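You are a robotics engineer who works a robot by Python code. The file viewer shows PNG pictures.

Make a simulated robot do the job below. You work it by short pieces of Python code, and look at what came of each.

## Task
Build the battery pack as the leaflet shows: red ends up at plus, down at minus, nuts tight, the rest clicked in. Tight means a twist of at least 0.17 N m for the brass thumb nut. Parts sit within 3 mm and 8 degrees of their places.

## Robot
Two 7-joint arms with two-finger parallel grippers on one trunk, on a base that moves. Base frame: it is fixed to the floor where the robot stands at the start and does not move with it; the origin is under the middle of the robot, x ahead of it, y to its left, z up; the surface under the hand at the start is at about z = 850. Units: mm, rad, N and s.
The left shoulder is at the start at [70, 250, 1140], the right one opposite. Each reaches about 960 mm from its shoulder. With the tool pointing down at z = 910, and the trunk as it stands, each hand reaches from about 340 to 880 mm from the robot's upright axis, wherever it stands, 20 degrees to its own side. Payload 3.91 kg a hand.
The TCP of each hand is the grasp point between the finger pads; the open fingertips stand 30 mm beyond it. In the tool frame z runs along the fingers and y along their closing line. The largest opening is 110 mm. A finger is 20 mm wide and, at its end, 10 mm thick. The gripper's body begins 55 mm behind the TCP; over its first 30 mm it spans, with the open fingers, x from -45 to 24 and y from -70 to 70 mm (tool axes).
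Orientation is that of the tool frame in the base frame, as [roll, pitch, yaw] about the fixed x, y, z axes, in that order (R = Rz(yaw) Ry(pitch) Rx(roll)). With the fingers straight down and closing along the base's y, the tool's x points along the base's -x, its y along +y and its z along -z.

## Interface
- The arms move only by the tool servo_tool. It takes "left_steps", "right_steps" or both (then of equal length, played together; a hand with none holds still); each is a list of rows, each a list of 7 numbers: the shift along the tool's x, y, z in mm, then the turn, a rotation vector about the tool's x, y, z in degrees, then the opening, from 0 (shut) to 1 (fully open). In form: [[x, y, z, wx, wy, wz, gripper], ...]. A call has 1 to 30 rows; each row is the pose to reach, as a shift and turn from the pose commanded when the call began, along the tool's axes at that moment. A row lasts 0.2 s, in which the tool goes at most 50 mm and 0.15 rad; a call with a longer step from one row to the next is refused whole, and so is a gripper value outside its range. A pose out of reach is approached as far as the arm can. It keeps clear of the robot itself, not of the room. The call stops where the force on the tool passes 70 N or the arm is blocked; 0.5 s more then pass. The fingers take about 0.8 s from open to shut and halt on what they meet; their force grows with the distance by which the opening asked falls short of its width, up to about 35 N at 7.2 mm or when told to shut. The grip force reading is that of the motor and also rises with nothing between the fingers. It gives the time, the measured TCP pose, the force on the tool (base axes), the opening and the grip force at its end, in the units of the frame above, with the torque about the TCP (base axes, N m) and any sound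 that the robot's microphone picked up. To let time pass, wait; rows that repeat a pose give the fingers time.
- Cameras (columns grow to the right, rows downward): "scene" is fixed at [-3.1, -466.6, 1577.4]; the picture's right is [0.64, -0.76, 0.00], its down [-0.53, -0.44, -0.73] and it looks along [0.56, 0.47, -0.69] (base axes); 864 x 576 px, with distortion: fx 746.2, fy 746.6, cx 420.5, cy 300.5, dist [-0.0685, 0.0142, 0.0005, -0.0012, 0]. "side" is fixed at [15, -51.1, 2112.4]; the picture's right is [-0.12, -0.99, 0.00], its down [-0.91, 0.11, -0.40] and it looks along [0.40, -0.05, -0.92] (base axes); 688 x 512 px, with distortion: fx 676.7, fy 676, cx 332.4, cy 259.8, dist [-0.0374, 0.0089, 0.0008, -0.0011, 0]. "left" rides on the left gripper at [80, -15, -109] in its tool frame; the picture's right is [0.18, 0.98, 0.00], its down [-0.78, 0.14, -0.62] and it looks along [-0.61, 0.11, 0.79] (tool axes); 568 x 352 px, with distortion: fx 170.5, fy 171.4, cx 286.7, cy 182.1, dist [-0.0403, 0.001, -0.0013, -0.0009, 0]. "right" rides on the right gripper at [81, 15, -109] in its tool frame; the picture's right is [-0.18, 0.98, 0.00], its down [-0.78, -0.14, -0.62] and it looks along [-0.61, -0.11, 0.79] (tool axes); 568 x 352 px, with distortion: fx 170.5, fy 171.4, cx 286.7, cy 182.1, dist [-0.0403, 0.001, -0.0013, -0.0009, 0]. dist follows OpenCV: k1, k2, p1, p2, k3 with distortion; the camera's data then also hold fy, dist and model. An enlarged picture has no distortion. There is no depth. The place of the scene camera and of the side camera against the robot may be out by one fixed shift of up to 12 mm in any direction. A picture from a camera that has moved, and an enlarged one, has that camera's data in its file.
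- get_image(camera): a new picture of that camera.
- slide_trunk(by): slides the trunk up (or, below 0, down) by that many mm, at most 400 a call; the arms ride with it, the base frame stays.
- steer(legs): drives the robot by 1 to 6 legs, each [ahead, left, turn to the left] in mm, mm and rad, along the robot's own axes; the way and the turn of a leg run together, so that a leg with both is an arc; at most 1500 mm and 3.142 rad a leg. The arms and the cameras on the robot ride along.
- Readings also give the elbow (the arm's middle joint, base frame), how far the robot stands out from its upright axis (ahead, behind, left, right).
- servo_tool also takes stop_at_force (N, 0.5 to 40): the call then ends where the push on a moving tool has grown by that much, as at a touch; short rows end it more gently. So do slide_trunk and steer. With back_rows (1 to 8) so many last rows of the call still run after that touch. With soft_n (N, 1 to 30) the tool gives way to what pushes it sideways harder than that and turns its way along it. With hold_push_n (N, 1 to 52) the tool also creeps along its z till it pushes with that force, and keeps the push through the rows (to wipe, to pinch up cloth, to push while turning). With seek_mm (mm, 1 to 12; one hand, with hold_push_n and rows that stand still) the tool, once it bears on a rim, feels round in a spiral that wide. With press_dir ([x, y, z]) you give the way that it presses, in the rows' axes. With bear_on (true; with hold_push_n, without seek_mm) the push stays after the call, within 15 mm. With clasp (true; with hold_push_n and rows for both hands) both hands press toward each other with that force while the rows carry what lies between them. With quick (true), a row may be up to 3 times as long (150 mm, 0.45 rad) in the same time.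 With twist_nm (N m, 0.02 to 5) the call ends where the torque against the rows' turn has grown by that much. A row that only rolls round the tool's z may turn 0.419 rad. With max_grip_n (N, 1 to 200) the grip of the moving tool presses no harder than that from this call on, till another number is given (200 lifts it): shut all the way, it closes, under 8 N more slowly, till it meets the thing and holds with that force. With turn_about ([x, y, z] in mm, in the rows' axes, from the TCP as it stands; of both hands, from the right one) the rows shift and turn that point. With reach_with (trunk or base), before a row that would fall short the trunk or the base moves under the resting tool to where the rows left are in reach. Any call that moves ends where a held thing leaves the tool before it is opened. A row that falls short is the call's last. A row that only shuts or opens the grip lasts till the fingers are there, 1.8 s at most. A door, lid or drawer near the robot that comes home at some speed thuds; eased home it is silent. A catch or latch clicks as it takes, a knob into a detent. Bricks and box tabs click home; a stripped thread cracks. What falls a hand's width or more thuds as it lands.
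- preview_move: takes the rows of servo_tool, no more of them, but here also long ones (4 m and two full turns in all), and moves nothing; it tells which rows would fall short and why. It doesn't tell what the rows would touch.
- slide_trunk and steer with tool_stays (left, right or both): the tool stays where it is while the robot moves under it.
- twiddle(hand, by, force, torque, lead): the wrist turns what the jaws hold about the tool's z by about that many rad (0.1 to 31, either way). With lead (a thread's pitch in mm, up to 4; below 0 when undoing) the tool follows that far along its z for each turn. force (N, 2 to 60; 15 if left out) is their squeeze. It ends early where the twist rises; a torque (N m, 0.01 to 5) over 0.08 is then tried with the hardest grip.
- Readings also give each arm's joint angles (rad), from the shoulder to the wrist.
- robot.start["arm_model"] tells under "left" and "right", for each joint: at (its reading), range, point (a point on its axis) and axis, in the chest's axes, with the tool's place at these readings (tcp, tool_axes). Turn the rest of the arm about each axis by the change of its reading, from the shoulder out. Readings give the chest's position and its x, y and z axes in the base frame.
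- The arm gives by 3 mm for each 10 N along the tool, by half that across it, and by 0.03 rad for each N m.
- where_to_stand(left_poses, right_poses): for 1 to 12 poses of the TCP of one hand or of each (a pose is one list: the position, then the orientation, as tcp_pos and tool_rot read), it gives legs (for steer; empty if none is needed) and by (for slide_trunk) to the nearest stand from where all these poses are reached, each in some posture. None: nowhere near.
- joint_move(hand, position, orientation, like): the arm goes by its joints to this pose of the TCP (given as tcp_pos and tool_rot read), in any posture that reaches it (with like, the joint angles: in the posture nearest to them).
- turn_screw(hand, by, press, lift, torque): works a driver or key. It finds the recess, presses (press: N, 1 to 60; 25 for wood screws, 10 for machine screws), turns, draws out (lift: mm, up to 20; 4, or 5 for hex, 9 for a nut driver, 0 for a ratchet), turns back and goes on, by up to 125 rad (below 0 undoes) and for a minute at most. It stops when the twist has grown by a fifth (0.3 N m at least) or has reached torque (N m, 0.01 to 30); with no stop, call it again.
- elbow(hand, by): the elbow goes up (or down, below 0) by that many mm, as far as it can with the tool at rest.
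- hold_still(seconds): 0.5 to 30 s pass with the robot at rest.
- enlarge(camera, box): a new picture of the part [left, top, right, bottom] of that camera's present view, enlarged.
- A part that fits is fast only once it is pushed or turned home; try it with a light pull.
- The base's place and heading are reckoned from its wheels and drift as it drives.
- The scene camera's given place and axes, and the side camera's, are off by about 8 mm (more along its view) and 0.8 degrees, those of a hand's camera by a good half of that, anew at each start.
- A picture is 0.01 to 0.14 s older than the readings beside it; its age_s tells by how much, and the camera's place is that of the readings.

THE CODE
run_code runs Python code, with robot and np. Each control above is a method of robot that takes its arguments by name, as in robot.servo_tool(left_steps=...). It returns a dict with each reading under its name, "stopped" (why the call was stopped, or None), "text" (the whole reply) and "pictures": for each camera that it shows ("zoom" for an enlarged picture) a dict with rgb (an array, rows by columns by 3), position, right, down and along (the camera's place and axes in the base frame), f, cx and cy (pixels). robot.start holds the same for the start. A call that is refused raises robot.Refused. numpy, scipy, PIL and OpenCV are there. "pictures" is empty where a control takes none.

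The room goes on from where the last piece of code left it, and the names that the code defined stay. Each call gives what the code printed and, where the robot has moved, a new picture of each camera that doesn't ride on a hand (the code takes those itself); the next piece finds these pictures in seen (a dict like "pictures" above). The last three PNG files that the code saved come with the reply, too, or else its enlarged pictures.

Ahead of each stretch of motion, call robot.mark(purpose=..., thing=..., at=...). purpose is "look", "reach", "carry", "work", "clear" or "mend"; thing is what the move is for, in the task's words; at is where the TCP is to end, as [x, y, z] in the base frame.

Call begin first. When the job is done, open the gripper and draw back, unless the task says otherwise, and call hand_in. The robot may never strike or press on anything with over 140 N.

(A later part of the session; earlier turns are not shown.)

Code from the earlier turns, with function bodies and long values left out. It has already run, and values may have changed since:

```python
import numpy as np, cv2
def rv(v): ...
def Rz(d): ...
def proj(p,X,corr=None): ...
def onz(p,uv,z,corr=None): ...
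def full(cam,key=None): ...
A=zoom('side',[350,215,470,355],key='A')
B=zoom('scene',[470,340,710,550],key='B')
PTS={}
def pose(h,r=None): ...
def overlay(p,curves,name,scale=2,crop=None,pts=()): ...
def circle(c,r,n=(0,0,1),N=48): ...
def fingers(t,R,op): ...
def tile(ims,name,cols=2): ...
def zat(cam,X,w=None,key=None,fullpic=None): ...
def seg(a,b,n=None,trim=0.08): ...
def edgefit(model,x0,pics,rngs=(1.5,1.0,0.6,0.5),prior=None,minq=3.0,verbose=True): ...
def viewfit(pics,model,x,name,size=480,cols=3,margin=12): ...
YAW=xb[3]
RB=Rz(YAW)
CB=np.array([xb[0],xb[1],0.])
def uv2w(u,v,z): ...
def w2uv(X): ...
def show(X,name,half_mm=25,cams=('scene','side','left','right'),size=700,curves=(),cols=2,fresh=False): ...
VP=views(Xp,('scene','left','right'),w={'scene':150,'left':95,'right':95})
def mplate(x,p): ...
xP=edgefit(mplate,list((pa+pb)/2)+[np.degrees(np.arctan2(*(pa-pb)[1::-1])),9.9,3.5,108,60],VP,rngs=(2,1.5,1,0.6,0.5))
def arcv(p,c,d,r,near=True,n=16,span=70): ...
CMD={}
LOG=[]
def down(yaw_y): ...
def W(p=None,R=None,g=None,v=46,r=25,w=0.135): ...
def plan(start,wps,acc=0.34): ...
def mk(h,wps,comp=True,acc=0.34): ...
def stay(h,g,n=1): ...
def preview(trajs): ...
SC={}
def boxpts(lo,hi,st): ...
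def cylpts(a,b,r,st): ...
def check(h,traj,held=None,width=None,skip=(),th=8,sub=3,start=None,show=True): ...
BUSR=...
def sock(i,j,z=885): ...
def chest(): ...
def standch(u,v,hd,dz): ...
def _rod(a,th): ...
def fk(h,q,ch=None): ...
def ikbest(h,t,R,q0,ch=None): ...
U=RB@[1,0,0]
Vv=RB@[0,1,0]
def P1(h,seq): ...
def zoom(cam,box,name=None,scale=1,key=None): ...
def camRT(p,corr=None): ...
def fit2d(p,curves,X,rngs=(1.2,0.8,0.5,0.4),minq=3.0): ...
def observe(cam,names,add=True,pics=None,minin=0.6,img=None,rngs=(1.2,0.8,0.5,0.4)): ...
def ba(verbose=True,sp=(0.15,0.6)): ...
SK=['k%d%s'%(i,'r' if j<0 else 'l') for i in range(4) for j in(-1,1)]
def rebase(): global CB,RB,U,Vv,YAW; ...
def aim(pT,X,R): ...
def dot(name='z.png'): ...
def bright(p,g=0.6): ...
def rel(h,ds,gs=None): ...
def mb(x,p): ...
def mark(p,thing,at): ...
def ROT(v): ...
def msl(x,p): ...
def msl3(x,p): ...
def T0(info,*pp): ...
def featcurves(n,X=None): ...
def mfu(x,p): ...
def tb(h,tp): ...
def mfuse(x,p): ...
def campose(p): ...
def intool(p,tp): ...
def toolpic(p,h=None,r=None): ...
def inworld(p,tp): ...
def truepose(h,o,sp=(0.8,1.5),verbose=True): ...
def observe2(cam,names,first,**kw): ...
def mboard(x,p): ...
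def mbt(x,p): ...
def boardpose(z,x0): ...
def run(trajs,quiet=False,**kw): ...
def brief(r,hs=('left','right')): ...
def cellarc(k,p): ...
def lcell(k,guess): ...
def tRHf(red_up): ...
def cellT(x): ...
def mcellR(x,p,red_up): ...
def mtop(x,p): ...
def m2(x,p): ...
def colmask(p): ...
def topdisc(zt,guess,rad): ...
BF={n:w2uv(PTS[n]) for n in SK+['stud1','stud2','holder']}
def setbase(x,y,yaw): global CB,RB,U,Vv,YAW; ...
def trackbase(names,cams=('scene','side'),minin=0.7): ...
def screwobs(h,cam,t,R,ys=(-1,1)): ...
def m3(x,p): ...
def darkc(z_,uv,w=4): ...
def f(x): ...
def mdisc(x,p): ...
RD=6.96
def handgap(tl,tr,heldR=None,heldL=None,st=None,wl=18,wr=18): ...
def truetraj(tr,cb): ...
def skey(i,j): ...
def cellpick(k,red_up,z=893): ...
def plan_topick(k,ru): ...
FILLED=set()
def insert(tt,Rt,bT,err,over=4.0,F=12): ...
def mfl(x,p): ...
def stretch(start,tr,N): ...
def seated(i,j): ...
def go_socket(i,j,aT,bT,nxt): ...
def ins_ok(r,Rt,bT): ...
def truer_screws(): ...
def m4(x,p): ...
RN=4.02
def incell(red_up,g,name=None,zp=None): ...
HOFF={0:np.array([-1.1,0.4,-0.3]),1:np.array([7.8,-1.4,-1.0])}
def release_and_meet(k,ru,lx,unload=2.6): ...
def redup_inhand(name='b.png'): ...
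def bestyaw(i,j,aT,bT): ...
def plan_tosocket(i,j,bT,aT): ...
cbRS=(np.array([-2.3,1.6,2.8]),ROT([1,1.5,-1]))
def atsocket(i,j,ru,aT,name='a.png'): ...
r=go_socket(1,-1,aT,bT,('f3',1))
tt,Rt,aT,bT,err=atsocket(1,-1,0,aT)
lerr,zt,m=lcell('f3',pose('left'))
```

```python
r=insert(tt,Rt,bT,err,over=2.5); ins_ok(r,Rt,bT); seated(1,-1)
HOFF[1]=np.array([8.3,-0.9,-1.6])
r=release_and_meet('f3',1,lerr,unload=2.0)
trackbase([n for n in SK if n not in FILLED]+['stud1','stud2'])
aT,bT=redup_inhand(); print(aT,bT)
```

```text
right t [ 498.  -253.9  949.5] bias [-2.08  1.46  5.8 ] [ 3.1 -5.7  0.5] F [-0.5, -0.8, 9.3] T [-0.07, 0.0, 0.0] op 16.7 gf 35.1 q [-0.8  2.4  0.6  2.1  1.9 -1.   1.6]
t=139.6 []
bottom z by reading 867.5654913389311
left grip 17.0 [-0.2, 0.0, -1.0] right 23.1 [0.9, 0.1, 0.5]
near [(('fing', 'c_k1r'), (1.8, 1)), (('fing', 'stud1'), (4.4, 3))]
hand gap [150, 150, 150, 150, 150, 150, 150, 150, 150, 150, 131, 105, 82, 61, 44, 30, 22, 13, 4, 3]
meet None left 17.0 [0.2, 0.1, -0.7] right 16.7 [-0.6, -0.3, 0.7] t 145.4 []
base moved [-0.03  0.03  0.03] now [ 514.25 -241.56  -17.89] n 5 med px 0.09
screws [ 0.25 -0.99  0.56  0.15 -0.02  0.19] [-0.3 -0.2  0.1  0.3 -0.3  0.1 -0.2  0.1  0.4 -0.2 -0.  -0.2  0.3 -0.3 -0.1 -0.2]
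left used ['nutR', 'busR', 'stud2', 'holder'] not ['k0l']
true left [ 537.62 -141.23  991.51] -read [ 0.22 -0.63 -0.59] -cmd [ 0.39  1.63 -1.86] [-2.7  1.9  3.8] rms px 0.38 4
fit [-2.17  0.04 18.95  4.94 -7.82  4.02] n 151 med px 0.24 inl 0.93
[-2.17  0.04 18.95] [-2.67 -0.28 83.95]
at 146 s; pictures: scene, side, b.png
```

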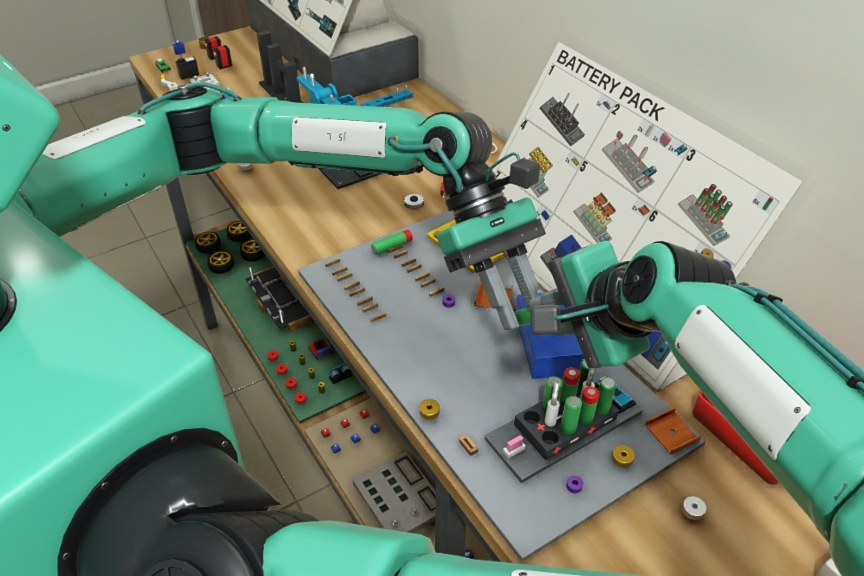

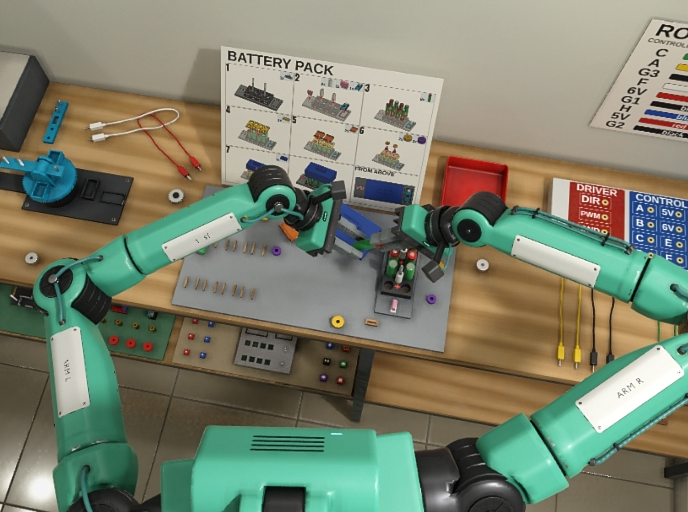

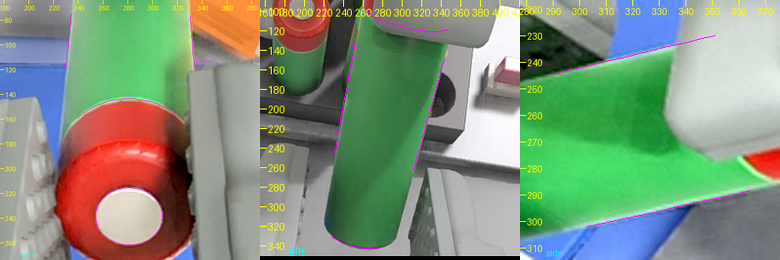

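```python
cbLP=(np.array([-0.2,2.2,-1.0]),ROT([0,2,1]))
r=go_socket(0,1,aT,bT,('f4',1))
tt,Rt,aT,bT,err=atsocket(0,1,1,aT)
lerr,zt,m=lcell('f4',pose('left'))
```

```text
yaw (2.76, -4, {('fing', 'stud1'): (3.6, 0), ('fing', 'sl2'): (2.0, 0)})
clear right 13 rows: [((4.1, 11), ('fing', 'stud1')), ((4.5, 12), ('held', 'block'))]
clear left 19 rows: [((2.9, 18), ('fing', 'railf4')), ((3.0, 18), ('fing', 'mat')), ((3.1, 18), ('fing', 'railf3'))]
hand gap [4, 4, 19, 42, 59, 83, 111, 141, 150, 150, 150, 150, 150, 150, 150, 150, 150, 150, 150, 150]
preview: every row is in reach
right t [ 479.8 -211.4  973.8] bias [-2.44  2.31  2.45] [-0.8  1.2 -2.6] F [-0.2, 0.5, -0.3] T [-0.01, -0.02, -0.01] op 16.7 gf 35.0 q [-0.9  2.4  0.8  2.1  1.9 -1.1  1.5]
left t [611.6 150.6 894.9] bias [0.17 2.36 0.9 ] [-0.6  5.3 -1.8] F [-0.6, -0.4, 0.1] T [0.03, 0.03, 0.04] op 27.0 gf 0.0 q [ 1.6  0.6 -1.7  1.7 -1.6  1.4  0.7]
t=150.8 []
right used ['k0r', 'spR', 'nutL', 'nutR'] not []
true right [ 480.28 -211.89  974.46] -read [ 0.48 -0.49  0.66] -cmd [-1.95  1.82  3.11] [-1.1  1.1 -1. ] rms px 0.13 4
fit [-2.06  0.03 18.95  3.66 -4.48] n 95 med px 0.1 inl 0.95
bottom uv [-39.01  17.27 890.51] err u,v [0.06 0.23] tilt mrad [ 5.23 -5.83]
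f4 in left tool: flat end [-8.27  1.64] expected [-7.73  0.24 25.72] turn -0.26
at 151 s; pictures: scene, side, a.png
```

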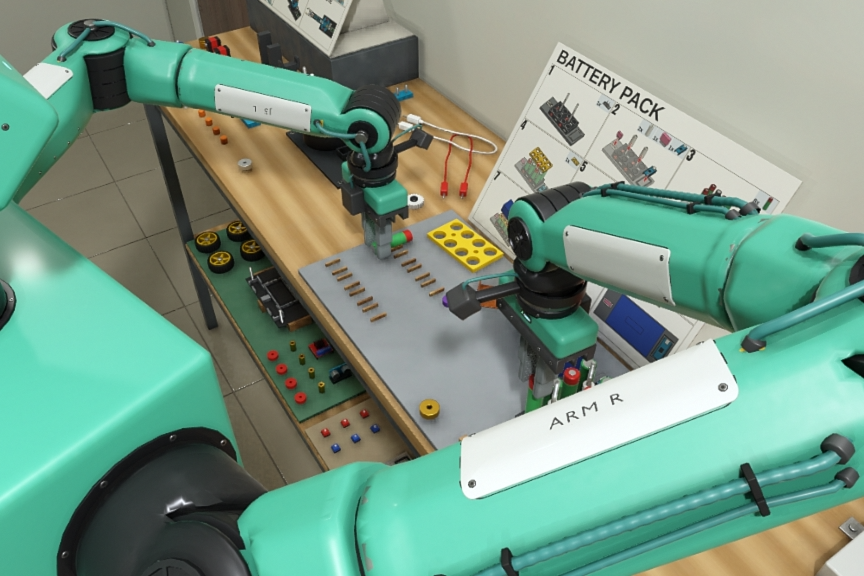

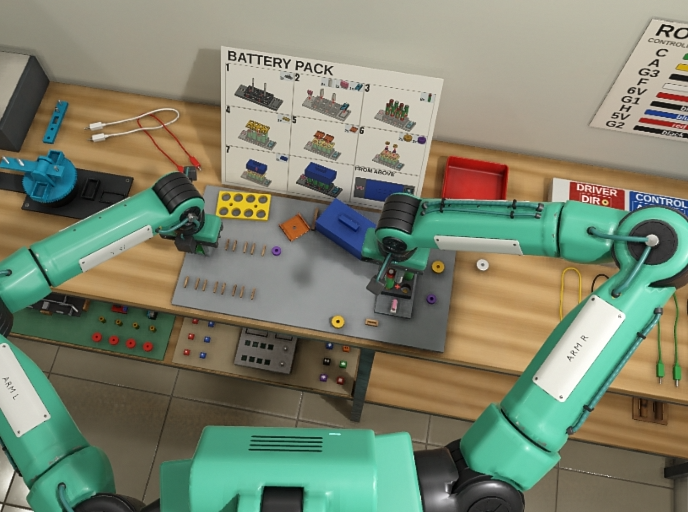

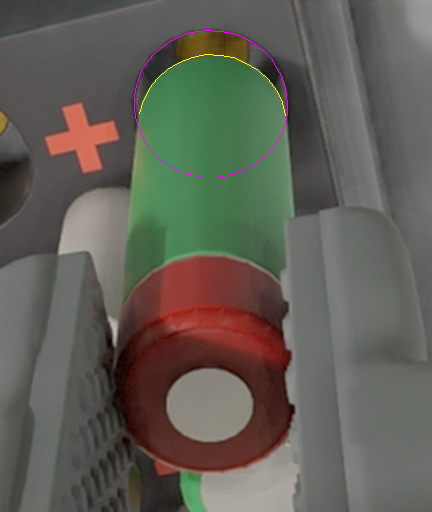

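```python
r=insert(tt,Rt,bT,err,over=2.5); ins_ok(r,Rt,bT); seated(0,1)
HOFF[1]=np.array([9.3,-1.7,-1.0])
r=release_and_meet('f4',1,lerr,unload=2.0)
trackbase([n for n in SK if n not in FILLED]+['stud1','stud2'])
aT,bT=redup_inhand(); print(aT,bT)
# the yellow plate and what stands round it
VP2=[zat('scene',xP[:3],150),zat('side',xP[:3])]
xP=edgefit(mplate,xP,VP2+VP[1:],rngs=(1.5,1,0.6,0.5)); print(w2uv(xP[:3]))
zz=VP2[0]; a=onz(zz,proj(zz,xP[:3]+Rz(xP[3])@[-54,30,0]),xP[2])
def mth(x,p): return [seg(xP[:3]+Rz(xP[3])@[-54.1,30.1,-x[0]],xP[:3]+Rz(xP[3])@[54.1,30.1,-x[0]]),seg(xP[:3]+Rz(xP[3])@[-54.1,30.1,-x[0]],xP[:3]+Rz(xP[3])@[-54.1,-30.1,-x[0]])]
th=edgefit(mth,[7.5],[zz],rngs=(1.5,1,0.5))
```

```text
right t [ 480.3 -212.   952.4] bias [-1.81  1.91  5.77] [-0.8  1.2 -2.6] F [0.0, -0.5, 4.3] T [-0.05, 0.0, 0.0] op 16.7 gf 34.7 q [-0.9  2.4  0.8  2.1  1.9 -1.   1.5]
t=152.8 []
bottom z by reading 868.4555315840012
left grip 16.8 [1.2, 1.5, 0.1] right 22.9 [0.3, -0.7, 0.2]
near []
hand gap [150, 150, 150, 150, 150, 150, 150, 150, 150, 150, 135, 109, 85, 64, 45, 30, 22, 12, 3, 3]
meet None left 16.8 [-0.5, -1.8, -0.6] right 16.8 [0.6, 1.3, -1.0] t 159.1 []
base moved [ 0.07 -0.54 -0.7 ] now [ 514.31 -242.09  -18.59] n 4 med px 0.21
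screws [ 0.93 -0.16 -0.78  0.82  0.36 -0.43] [ 0.1 -0.3 -0.2  0.2 -0.1 -0.3 -0.2  0.3  0.3  0.  -0.   0.   0.1 -0.   0.  -0.1]
left used ['nutR', 'busR', 'stud2', 'holder'] not []
true left [ 538.03 -143.    994.5 ] -read [-0.27 -0.8  -0.  ] -cmd [ 1.21  1.09 -0.17] [ 4.3 -2.5  1.2] rms px 0.42 4
fit [ -6.39   0.06  17.51   6.92 -22.19   4.01] n 143 med px 0.29 inl 0.97
[-6.39  0.06 17.51] [-7.83 -0.39 82.49]
fit [703.2   57.25 867.38  78.41  10.1    3.7  108.51  60.06] n 1030 med px 0.17 inl 0.96
[ 83.6  343.94 867.38]
fit [6.87] n 61 med px 0.33 inl 0.95
at 160 s; pictures: scene, side, b.png
```

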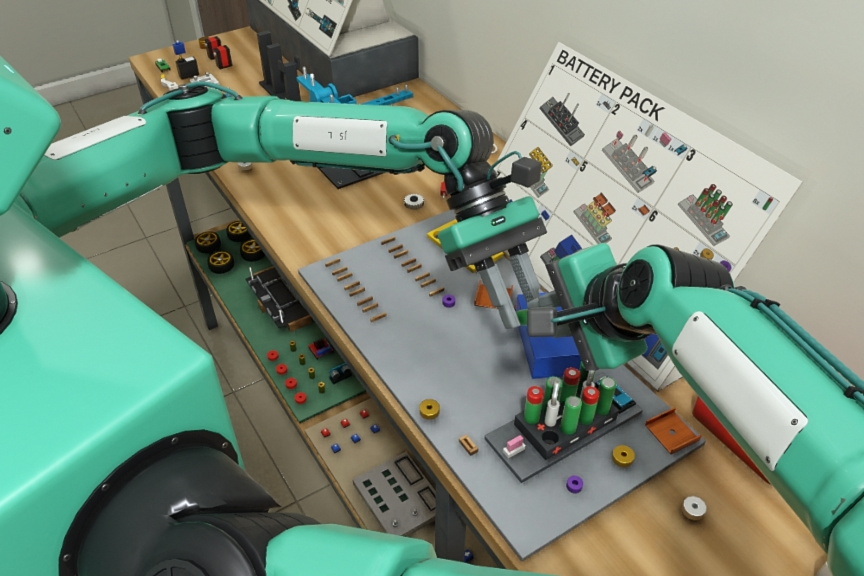

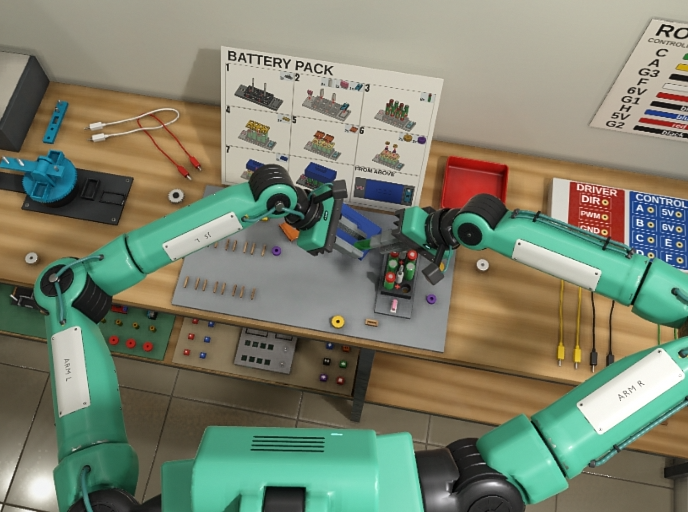

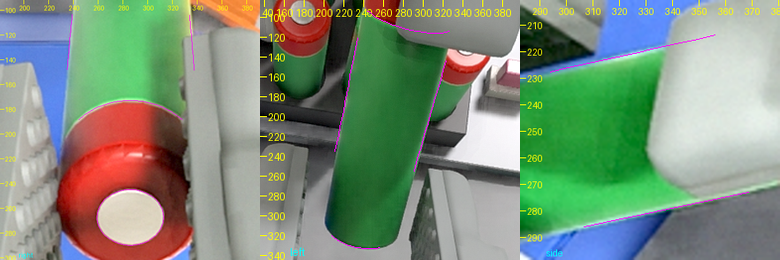

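```python
def mbase2(x,p,dims):
    c=np.array([x[0],x[1],0.]); R=Rz(x[2]); P=lambda u,v,z:c+R@[u,v,z]; u0,u1,hv,zt_=dims
    if p['cam']=='scene': return [seg(P(u0,-hv,zt_-7.6),P(u1,-hv,zt_-7.6),50),seg(P(u0,-hv,zt_-7.6),P(u0,hv,zt_-7.6),24),seg(P(-54.1,-30,885.7),P(-54.1,30,885.7),20),seg(P(-54.1,-30,867.7),P(54.1,-30,867.7),30),seg(P(-54.1,-30,867.7),P(-54.1,30,867.7),20),seg(P(-54.1,30,867.7),P(-54.1,30,885.7),8)]
    return [seg(P(u0,-hv,zt_-7.6),P(u0,hv,zt_-7.6),24),seg(P(u0,hv,zt_),P(-30,hv,zt_),24),seg(P(-54.1,-30,867.7),P(-54.1,30,867.7),20),seg(P(-54.1,-30,885.7),P(54.1,-30,885.7),30),seg(P(-54.1,-30,885.7),P(-54.1,30,885.7),20)]
x00=[513.69,-242.54,-18.354]
dm=edgefit(lambda x,p:mbase2(x00,p,x),[-92,92,36,867.7],[A,B],rngs=(1.5,1,0.6,0.4),prior=[3,0.1,2,0.5])
chk=edgefit(lambda x,p:mbase2(x,p,dm),x00,[A,B],rngs=(1,0.6,0.4))
def trackbase2(name=None,rngs=(2,1.2,0.6,0.4)):
    pp=[zat('scene',uv2w(-10,0,875),200),zat('side',uv2w(-10,0,875),140)]; m=lambda x,p:mbase2(x,p,dm)
    x=edgefit(m,[CB[0],CB[1],YAW],pp,rngs=rngs,prior=[5,5,3]); print('base moved',x-[CB[0],CB[1],YAW]); setbase(*x)
    if name: viewfit(pp,m,x,name,500,2)
trackbase2('a.png')
```

```text
fit [-91.85  92.    35.59 867.3 ] n 270 med px 0.14 inl 1.0
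fit [ 513.78 -242.53  -18.35] n 270 med px 0.18 inl 1.0
fit [ 514.44 -241.61  -17.87] n 266 med px 0.34 inl 0.97
base moved [0.13 0.49 0.72]
at 160 s; pictures: a.png
```

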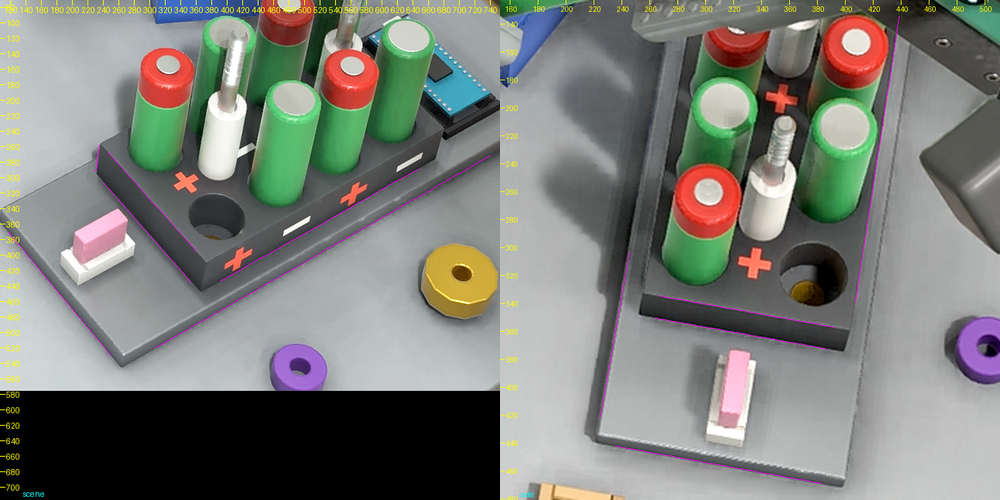

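```python
setbase(514.32,-241.59,-17.88)
tR,tg=plan_tosocket(0,-1,bT,aT); heldR=cylpts(aT,bT,9.2,2.5)
b=check('right',truetraj(tR,cbRS),heldR,18.4,th=6); assert all(v[0]>2 for v in b.values())
YP=np.array([xP[0],xP[1],867.1]); Ry_=down(xP[3]+90); t0=CMD['left'][0]+cbLP[0]
tL=mk('left',[W(t0-CMD['left'][1][:,2]*45,r=22),W(YP+[0,0,100],Ry_,g=70,r=30),W(YP+[0,0,52],v=25)],comp=cbLP)
b=check('left',truetraj(tL,cbLP),th=25); handgap(tL,tR,heldR)
check('left',[(YP+[0,0,24.7],Ry_,68)],start=(YP+[0,0,52],Ry_,70),th=15)
p=preview({'left':tL,'right':tR}); assert 'every row is in reach' in p['text'] and all(v[0]>5 for v in b.values())
mark('carry','cell',tg-[0,0,21])
r=run({'left':tL,'right':tR})
tt,Rt,aT,bT,err=atsocket(0,-1,1,aT)
```

```text
yaw (2.8, 0, {('fing', 'c_k0l'): (3.1, 0), ('fing', 'sl2'): (3.1, 0)})
clear right 15 rows: [((4.4, 14), ('held', 'block')), ((5.8, 12), ('held', 'sl2'))]
clear left 11 rows: [((14.2, 10), ('fing', 'leaflet')), ((21.2, 10), ('fing', 'yellow'))]
hand gap [0, 1, 20, 46, 79, 125, 146, 150, 150, 150, 150, 150, 150, 150, 150, 150]
clear left 1 rows: [((1.3, 0), ('fing', 'leaflet')), ((1.8, 0), ('fing', 'mat')), ((3.9, 0), ('fing', 'yellow')), ((10.2, 0), ('fing', 'table'))]
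preview: every row is in reach
left t [704.6  59.2 916.8] bias [ 1.2   4.15 -3.3 ] [-0.7 -1.5 -1. ] F [-0.7, -0.6, -0.3] T [-0.01, 0.02, 0.0] op 70.4 gf 0.1 q [ 1.6  0.3 -1.6  1.2 -1.5  1.5 -0.9]
right t [ 466.1 -243.   973.9] bias [-0.8   1.63  4.01] [ 3.5  0.7 -1.5] F [1.2, 0.5, 0.6] T [-0.01, -0.01, 0.0] op 16.8 gf 34.8 q [-0.8  2.4  0.7  2.2  1.9 -1.1  1.4]
t=163.2 []
right used ['spR', 'nutL'] not ['nutR']
true right [ 465.29 -243.78  974.04] -read [-0.81 -0.78  0.14] -cmd [-1.61  0.84  4.16] [ 4.1  0.5 -3.1] rms px 0.13 2
fit [-6.25  0.04 17.51  1.44 -4.6 ] n 90 med px 0.12 inl 1.0
bottom uv [-39.44 -16.94 891.53] err u,v [-0.37  0.09] tilt mrad [4.58 1.81]
at 163 s; pictures: scene, side, a.png
```

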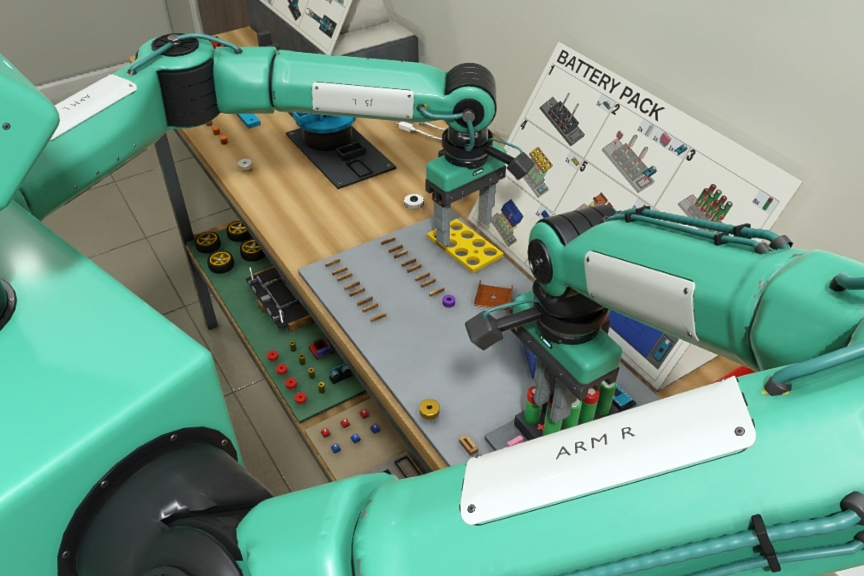

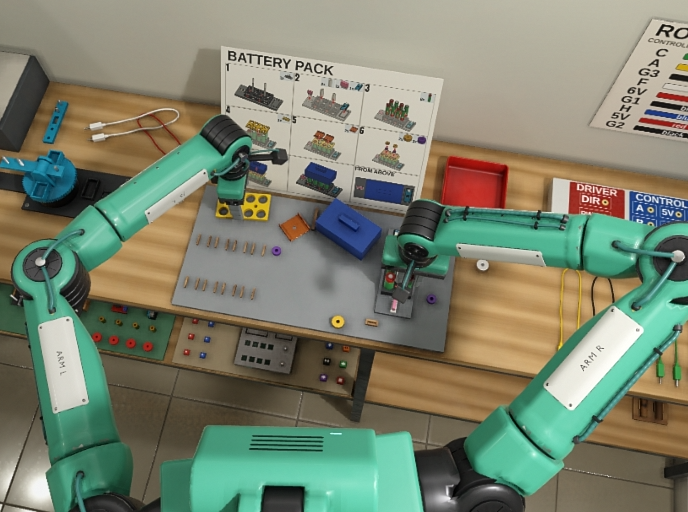

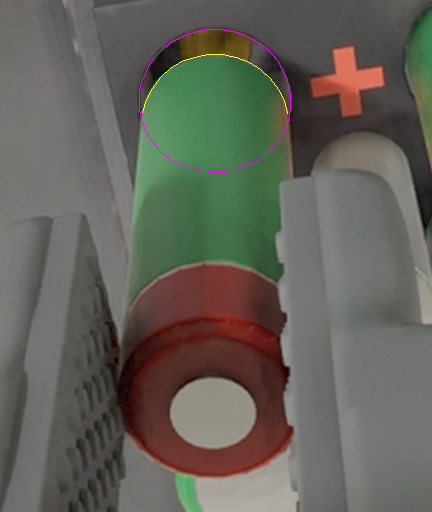

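```python
r=insert(tt,Rt,bT,err,over=2.5); ins_ok(r,Rt,bT); seated(0,-1)
def mplateT(x,p,n=32):
    c=np.array(x[:3]); R=Rz(x[3])@rv(np.array([x[4],x[5],0])/1000)
    return [circle(c+R@[(i-1.5)*26.03,j*17.02,0],10.07,R[:,2],N=n) for i in range(4) for j in (-1,1)]+[circle(c+R@[j*26.03,0,0],3.68,R[:,2],N=20) for j in (-1,1)]
def plateT(g,name=None,rngs=(2.5,1.5,1,0.6,0.4)):
    fp=full('left'); t,R=campose(fp); zs_=[toolpic(zat('left',t+R@(np.array(g[:3])+[dx,0,0]),130,fullpic=fp)) for dx in(-25,25)]
    x=edgefit(mplateT,g,zs_,rngs=rngs,prior=[4,4,4,3,10,10])
    if name: viewfit(zs_,mplateT,x,name,420,2,margin=0)
    return x
t,R=pose('left'); xk=plateT(list((YP-t)@R)+[0,0,0],'a.png')
tL_=YP-R@xk[:3]; print('true left',tL_,tL_-CMD['left'][0])
Xl=YP+Rz(xP[3]-90)@[48,0,-8]; iL=show(Xl,'b.png',40,cams=('scene','side','left'),size=420,cols=3,fresh=True,curves=fingers(YP+[0,0,24.7],Ry_,66)[:12])
```

```text
right t [ 464.3 -242.9  950.4] bias [-2.93  1.93  6.24] [ 5.7 -2.1 -3.5] F [0.4, 0.3, 8.3] T [-0.05, -0.05, 0.02] op 16.8 gf 34.7 q [-0.8  2.4  0.7  2.2  1.8 -1.   1.4]
t=165.3 []
bottom z by reading 867.8867171683327
fit [ 2.7  -0.35 50.57 -0.17 -6.18  4.21] n 403 med px 0.45 inl 0.99
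true left [703.25  60.09 917.66] [-0.15  5.05 -2.44]
at 165 s; pictures: scene, side, a.png, b.png
```

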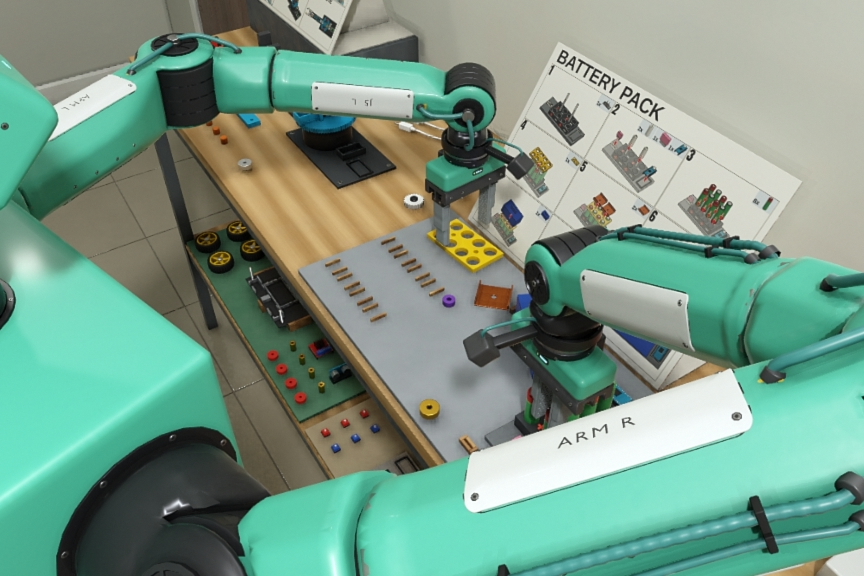

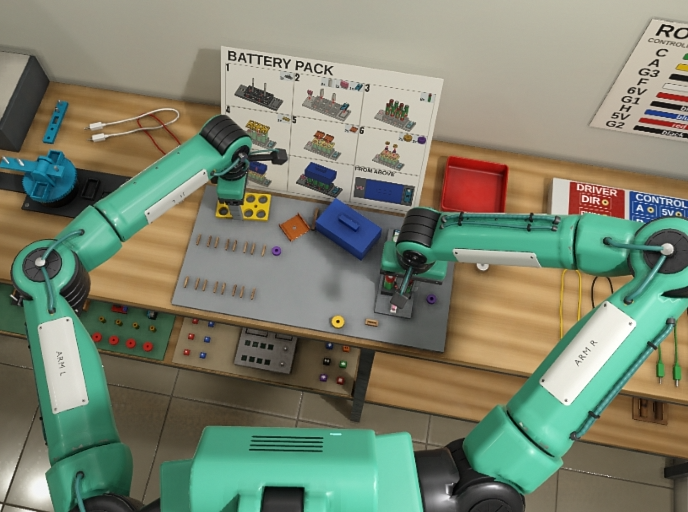

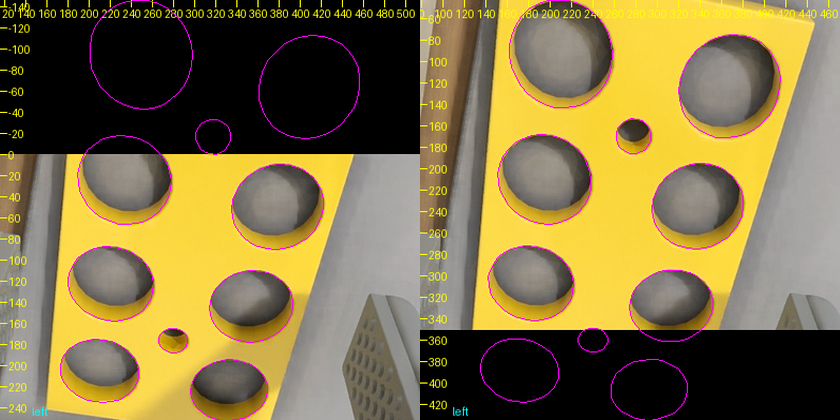

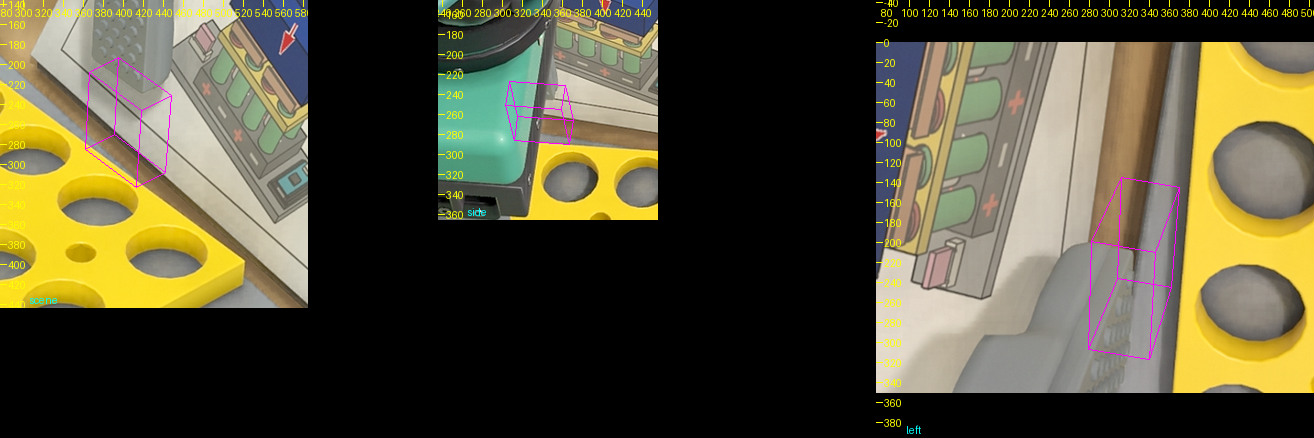

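```python
tr0=CMD['right'][0]+[0,0,2]; Rr0=CMD['right'][1]
tl0,Rl0=CMD['left']; mv=Rl0@[xk[0],xk[1],xk[2]-24.7]; Rn=Rl0@Rz(xk[3])
tL=plan((tl0,Rl0,70),[W(tl0+mv*[1,1,0.3],Rn,g=66,v=14,r=4),W(tl0+mv,v=14)]); tL+=[(tL[-1][0],Rn,0)]*4
tR=[(tr0,Rr0,23)]*4; tR+=plan(tR[-1],[W([tr0[0],tr0[1],1012],v=30,r=16),W([550,-470,1000],down(BUSR[1]+90),g=58)])
b=check('right',truetraj(tR,cbRS),th=5)
mark('reach','yellow plate',YP+[0,0,24.7])
r=run({'left':tL,'right':tR})
xk=plateT([0,0,24.7,0,0,0],'a.png')
trackbase2()
pp=[zat('scene',uv2w(0,0,925),150),zat('side',uv2w(0,0,925))]; ims=[]; TOPS={}
for i in range(4):
  for j in(-1,1):
    rad=RN if i in(0,2) else RD; X=sock(i,j,932.9)
    x=edgefit(lambda x,p:[circle(x[:3],rad,N=32)],X,pp,rngs=(1.5,1,0.6,0.4),prior=[2,2,1],verbose=False); TOPS[i,j]=x; print(i,j,w2uv(x)-w2uv(X))
tile([overlay(p,[circle(x,RN if k[0] in(0,2) else RD) for k,x in TOPS.items()],None,1) for p in pp],'b.png')
```

```text
clear right 14 rows: [((-5.6, 0), ('fing', 'c_k0r')), ((2.5, 0), ('fing', 'c_k0l')), ((2.8, 0), ('fing', 'sl2'))]
left t [704.   54.4 893.5] bias [ 0.75  2.07 -0.73] [3.9 5.9 0.1] F [-0.7, 0.3, -0.1] T [0.03, 0.01, 0.02] op 59.1 gf 35.4 q [ 1.5  0.3 -1.7  1.2 -1.6  1.5 -0.9]
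right t [ 547.6 -467.  1004. ] bias [-2.4  3.   4. ] [ 3.7 -0.5  4.1] F [0.1, 0.0, 0.4] T [0.01, 0.0, -0.03] op 58.0 gf 0.1 q [-0.7  2.1  0.6  1.8  1.9 -1.3  0.8]
t=169.3 []
fit [-1.32 -0.03 25.44  0.06 -1.29  4.9 ] n 396 med px 0.54 inl 0.96
fit [ 514.46 -241.64  -17.84] n 270 med px 0.26 inl 1.0
base moved [ 0.14 -0.05  0.04]
0 -1 [-0.59  0.53 -0.13]
0 1 [-0.42 -0.18 -0.13]
1 -1 [ 0.06 -0.13 -0.17]
1 1 [-0.   -0.36 -0.18]
2 -1 [ 0.26  0.38 -0.17]
2 1 [ 0.47 -0.34 -0.17]
3 -1 [-0.51  0.15 -0.22]
3 1 [ 0.26  0.28 -0.19]
at 169 s; pictures: scene, side, a.png, b.png
```

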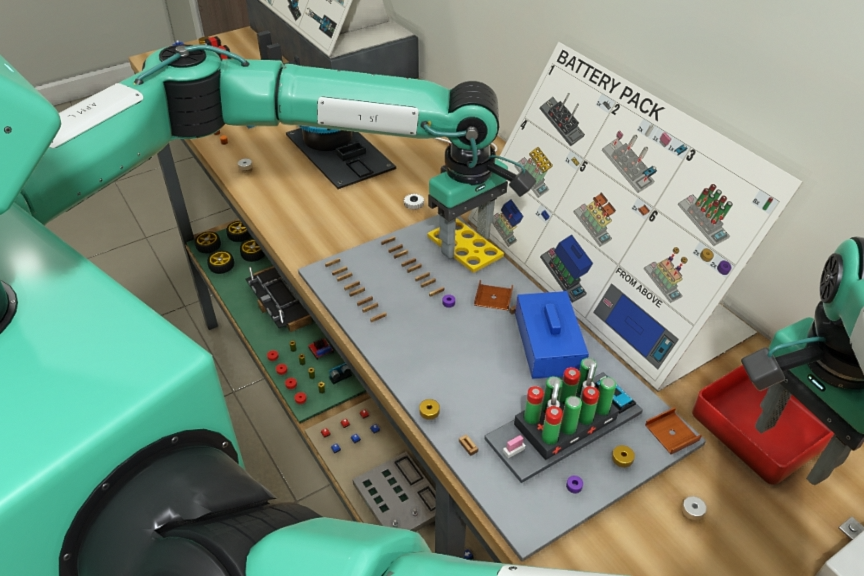

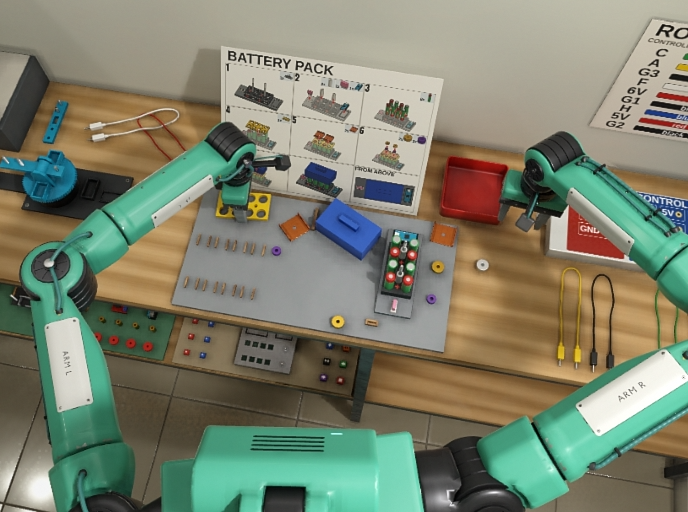

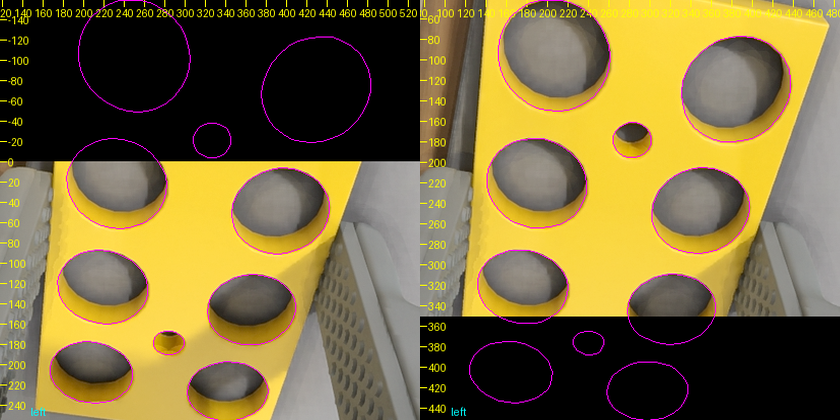

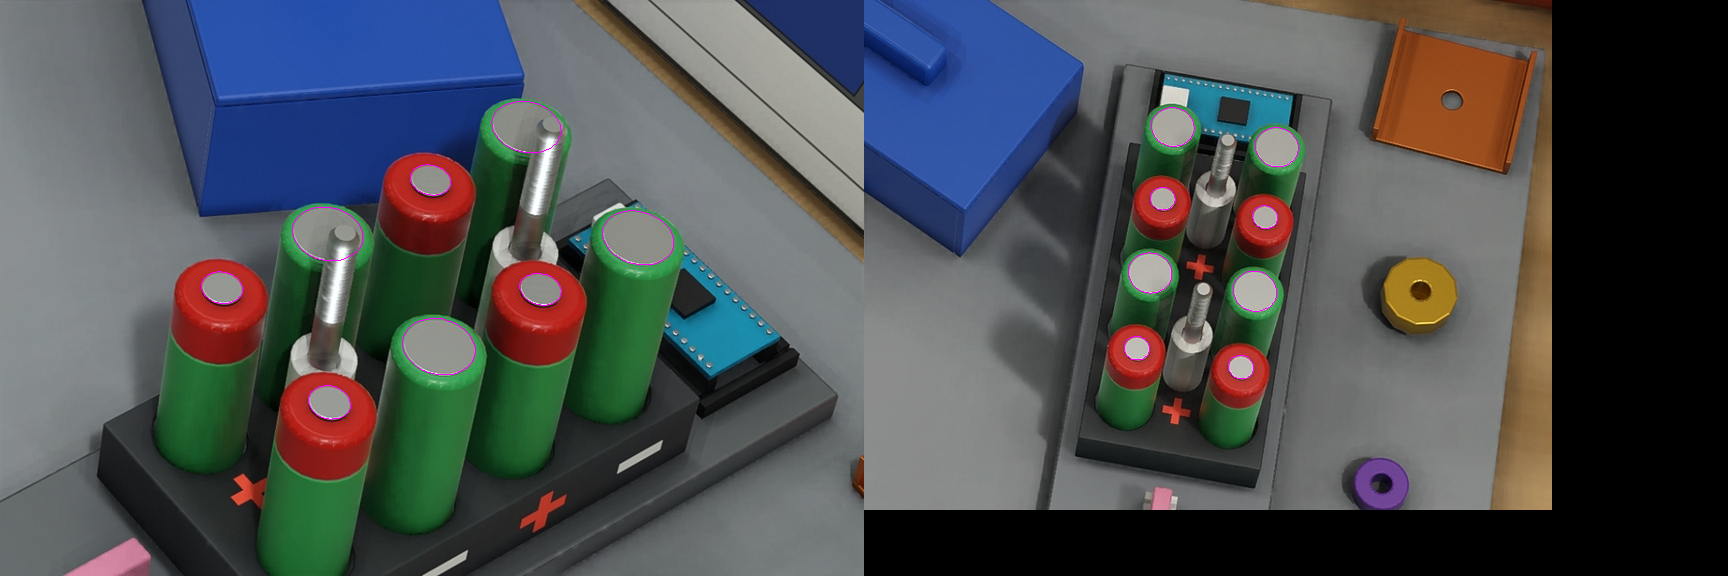

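```python
setbase(514.35,-241.62,-17.86)
SC.pop('yellow'); held=boxpts(np.array(xk[:3])+[-54,-30,0],np.array(xk[:3])+[54,30,7],4)
HP=np.array([xk[0],xk[1],xk[2]+7]); Rp=down(YAW+90); tg=aim(HP,uv2w(0,0,962),Rp); cbLS=(np.array([-0.3,1.2,-0.2]),ROT([0,3.5,1]))
t=CMD['left'][0]+cbLS[0]
tL=mk('left',[W(t+[0,0,60]-U*8,r=30),W(tg+Vv*110+[0,0,14],down(YAW+90+15),r=50),W(tg+[0,0,12],Rp,r=9),W(tg,v=12)],comp=cbLS)
b=check('left',truetraj(tL,cbLS),held,60,th=14); handgap(tL,stay('right',58),None,held,wl=60); p=preview({'left':tL}); assert 'every row is in reach' in p['text']
mark('carry','yellow plate',tg-[0,0,42])
r=run({'left':tL})
xk=plateT(list(xk),'a.png',rngs=(1.5,1,0.6,0.4))
pp=[zat('scene',uv2w(0,0,965),170),zat('side',uv2w(0,0,965))]
t,R=pose('left'); c0=t+R@xk[:3]
def mplateW(x,p):
    c=np.array(x[:3]); R=rv(np.array([x[4],x[5],0])/1000)@Rz(x[3])
    return [circle(c+R@[(i-1.5)*26.03,j*17.02,0],10.07,R[:,2],N=32) for i in range(4) for j in (-1,1)]+[circle(c+R@[j*26.03,0,0],3.68,R[:,2],N=20) for j in (-1,1)]
xw=edgefit(mplateW,list(c0)+[YAW,0,0],pp,rngs=(2,1.2,0.6,0.4),prior=[3,3,3,2,10,10]); print('plate uv',w2uv(xw[:3]),'yaw err',xw[3]-YAW); viewfit(pp,mplateW,xw,'b.png',500,2);
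```

```text
clear left 18 rows: [((4.1, 0), ('held', 'mat')), ((4.1, 17), ('held', 'stud1')), ((4.1, 17), ('held', 'stud2')), ((6.3, 0), ('fing', 'leaflet')), ((6.5, 0), ('fing', 'mat')), ((10.5, 0), ('held', 'leaflet')), ((12.5, 0), ('held', 'table'))]
hand gap [150, 150, 150, 150, 150, 150, 150, 150, 150, 150, 150, 150, 150, 150, 150, 124, 99, 89, 89]
preview: every row is in reach
left t [630.2 -26.7 977.8] bias [-0.48  2.7  -0.23] [0. 0. 0.] F [-0.7, -1.1, -0.4] T [-0.04, -0.01, -0.01] op 0.0 gf 27.1 q [ 1.7  0.2 -1.6  1.4 -1.5  1.6 -1.2]
t=171.5 ['stopped in row 9 (left hand): the held thing left the tool; the commanded pose is now the measured one']
fit [ -0.37  -0.55  23.69   0.34 -91.02   7.47] n 57 med px 0.51 inl 0.88
numpy/_core/fromnumeric.py:3860: RuntimeWarning: Mean of empty slice.
  return _methods._mean(a, axis=axis, dtype=dtype,
numpy/_core/_methods.py:144: RuntimeWarning: invalid value encountered in scalar divide
  ret = ret.dtype.type(ret / rcount)
fit [630.77 -26.9  954.11 -17.86   0.     0.  ] n 0 med px nan inl nan
plate uv [ 44.95 240.08 954.11] yaw err 0.0
at 171 s; pictures: scene, side, a.png, b.png
```

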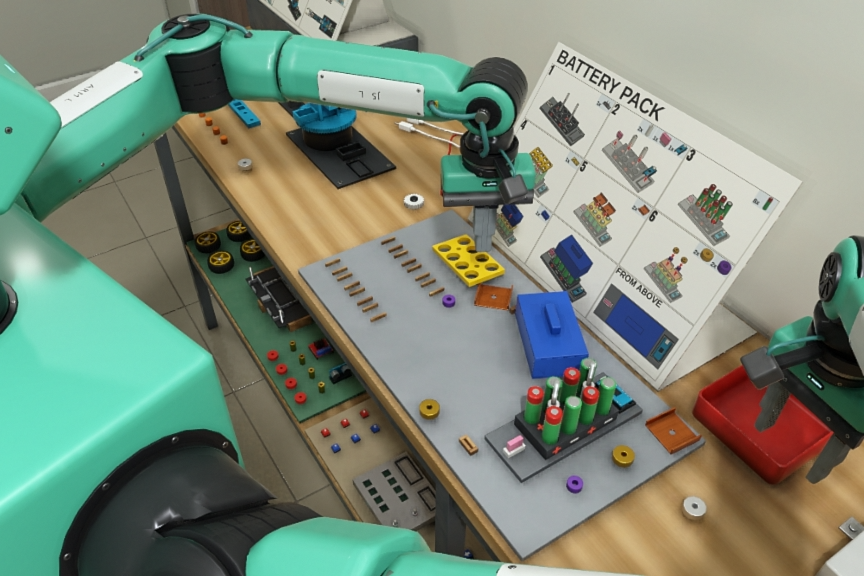

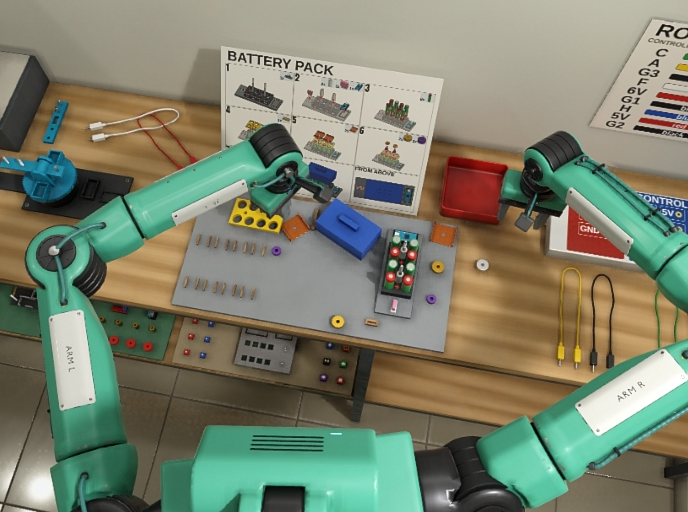

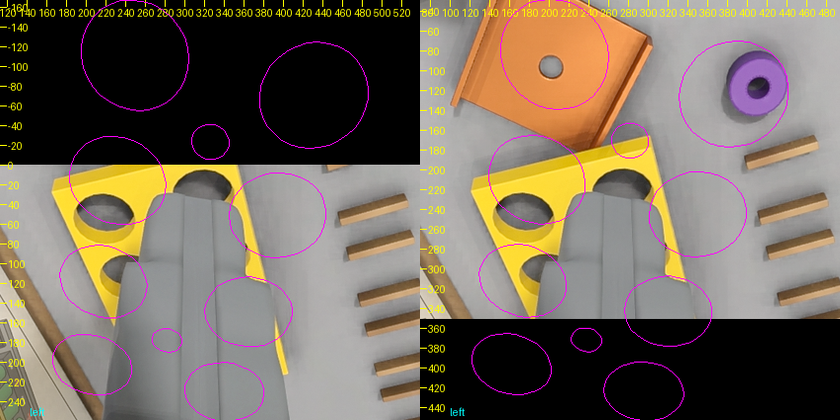

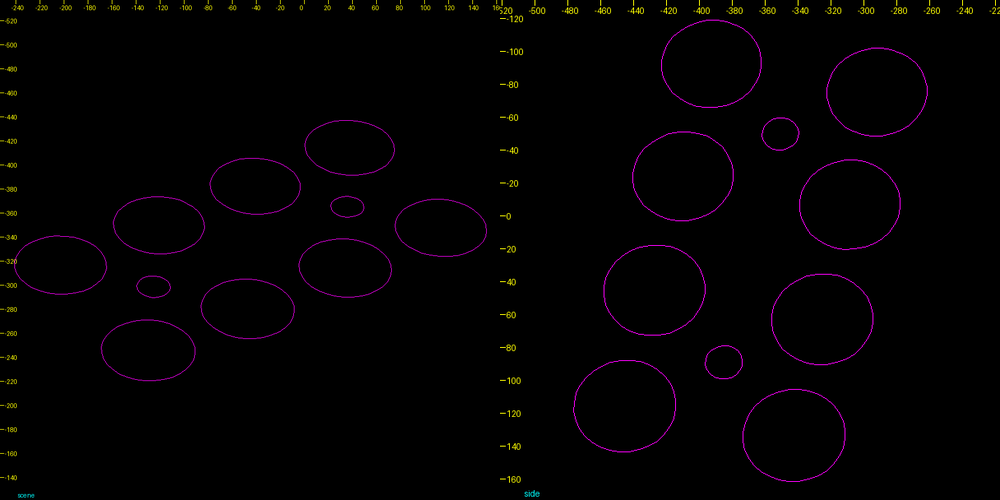

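```python
print(LOG[-1][-700:])
X=np.array([670,25,867.]); pp=[zat('scene',X,170),zat('side',X,130)]; zl=zat('left',[650,-15,865],130)
tile([overlay(p,featcurves('busL')+featcurves('spL'),None,s) for p,s in zip(pp+[zl],(1,1.15,1.4))],'a.png')
observe('scene',['busL','spL'],add=False);
```

```text
549.8, -465.2, 1004.7]
right_tool_rot: [3.138, -0.001, 2.747]
right_wrist_force: [0.3, -0.3, -0.3]
right_ft_torque: [0.0, -0.03, 0.04]
right_opening: 58.0
right_grasp_force: 0.1
right_joint angles: [-0.689, 2.056, 0.562, 1.758, 1.908, -1.325, 0.827]
right_elbow: [206.2, -599.2, 1278.9]
left joints allow a turn about the tool's z of: [1.745, -4.189]
trunk travel left (down, up): [-573.0, 367.0]
robot x, y, heading: [1.3, -0.7, -0.002]
stands out: [687.0, 290.0, 377.0, 683.0]
chest position: [5.2, -1.9, 1135.9]
chest axes: [[1.0, 0.0001, -0.0043], [-0.0001, 1.0, 0.001], [0.0043, -0.001, 1.0]]
stopped in row 9 (left hand): the held thing left the tool; the commanded pose is now the measured one
  scene busL off [-0.31 -0.14] inl 0.97 med 0.19 
  scene spL off [0.04 0.08] inl 0.99 med 0.18
at 171 s; pictures: a.png
```

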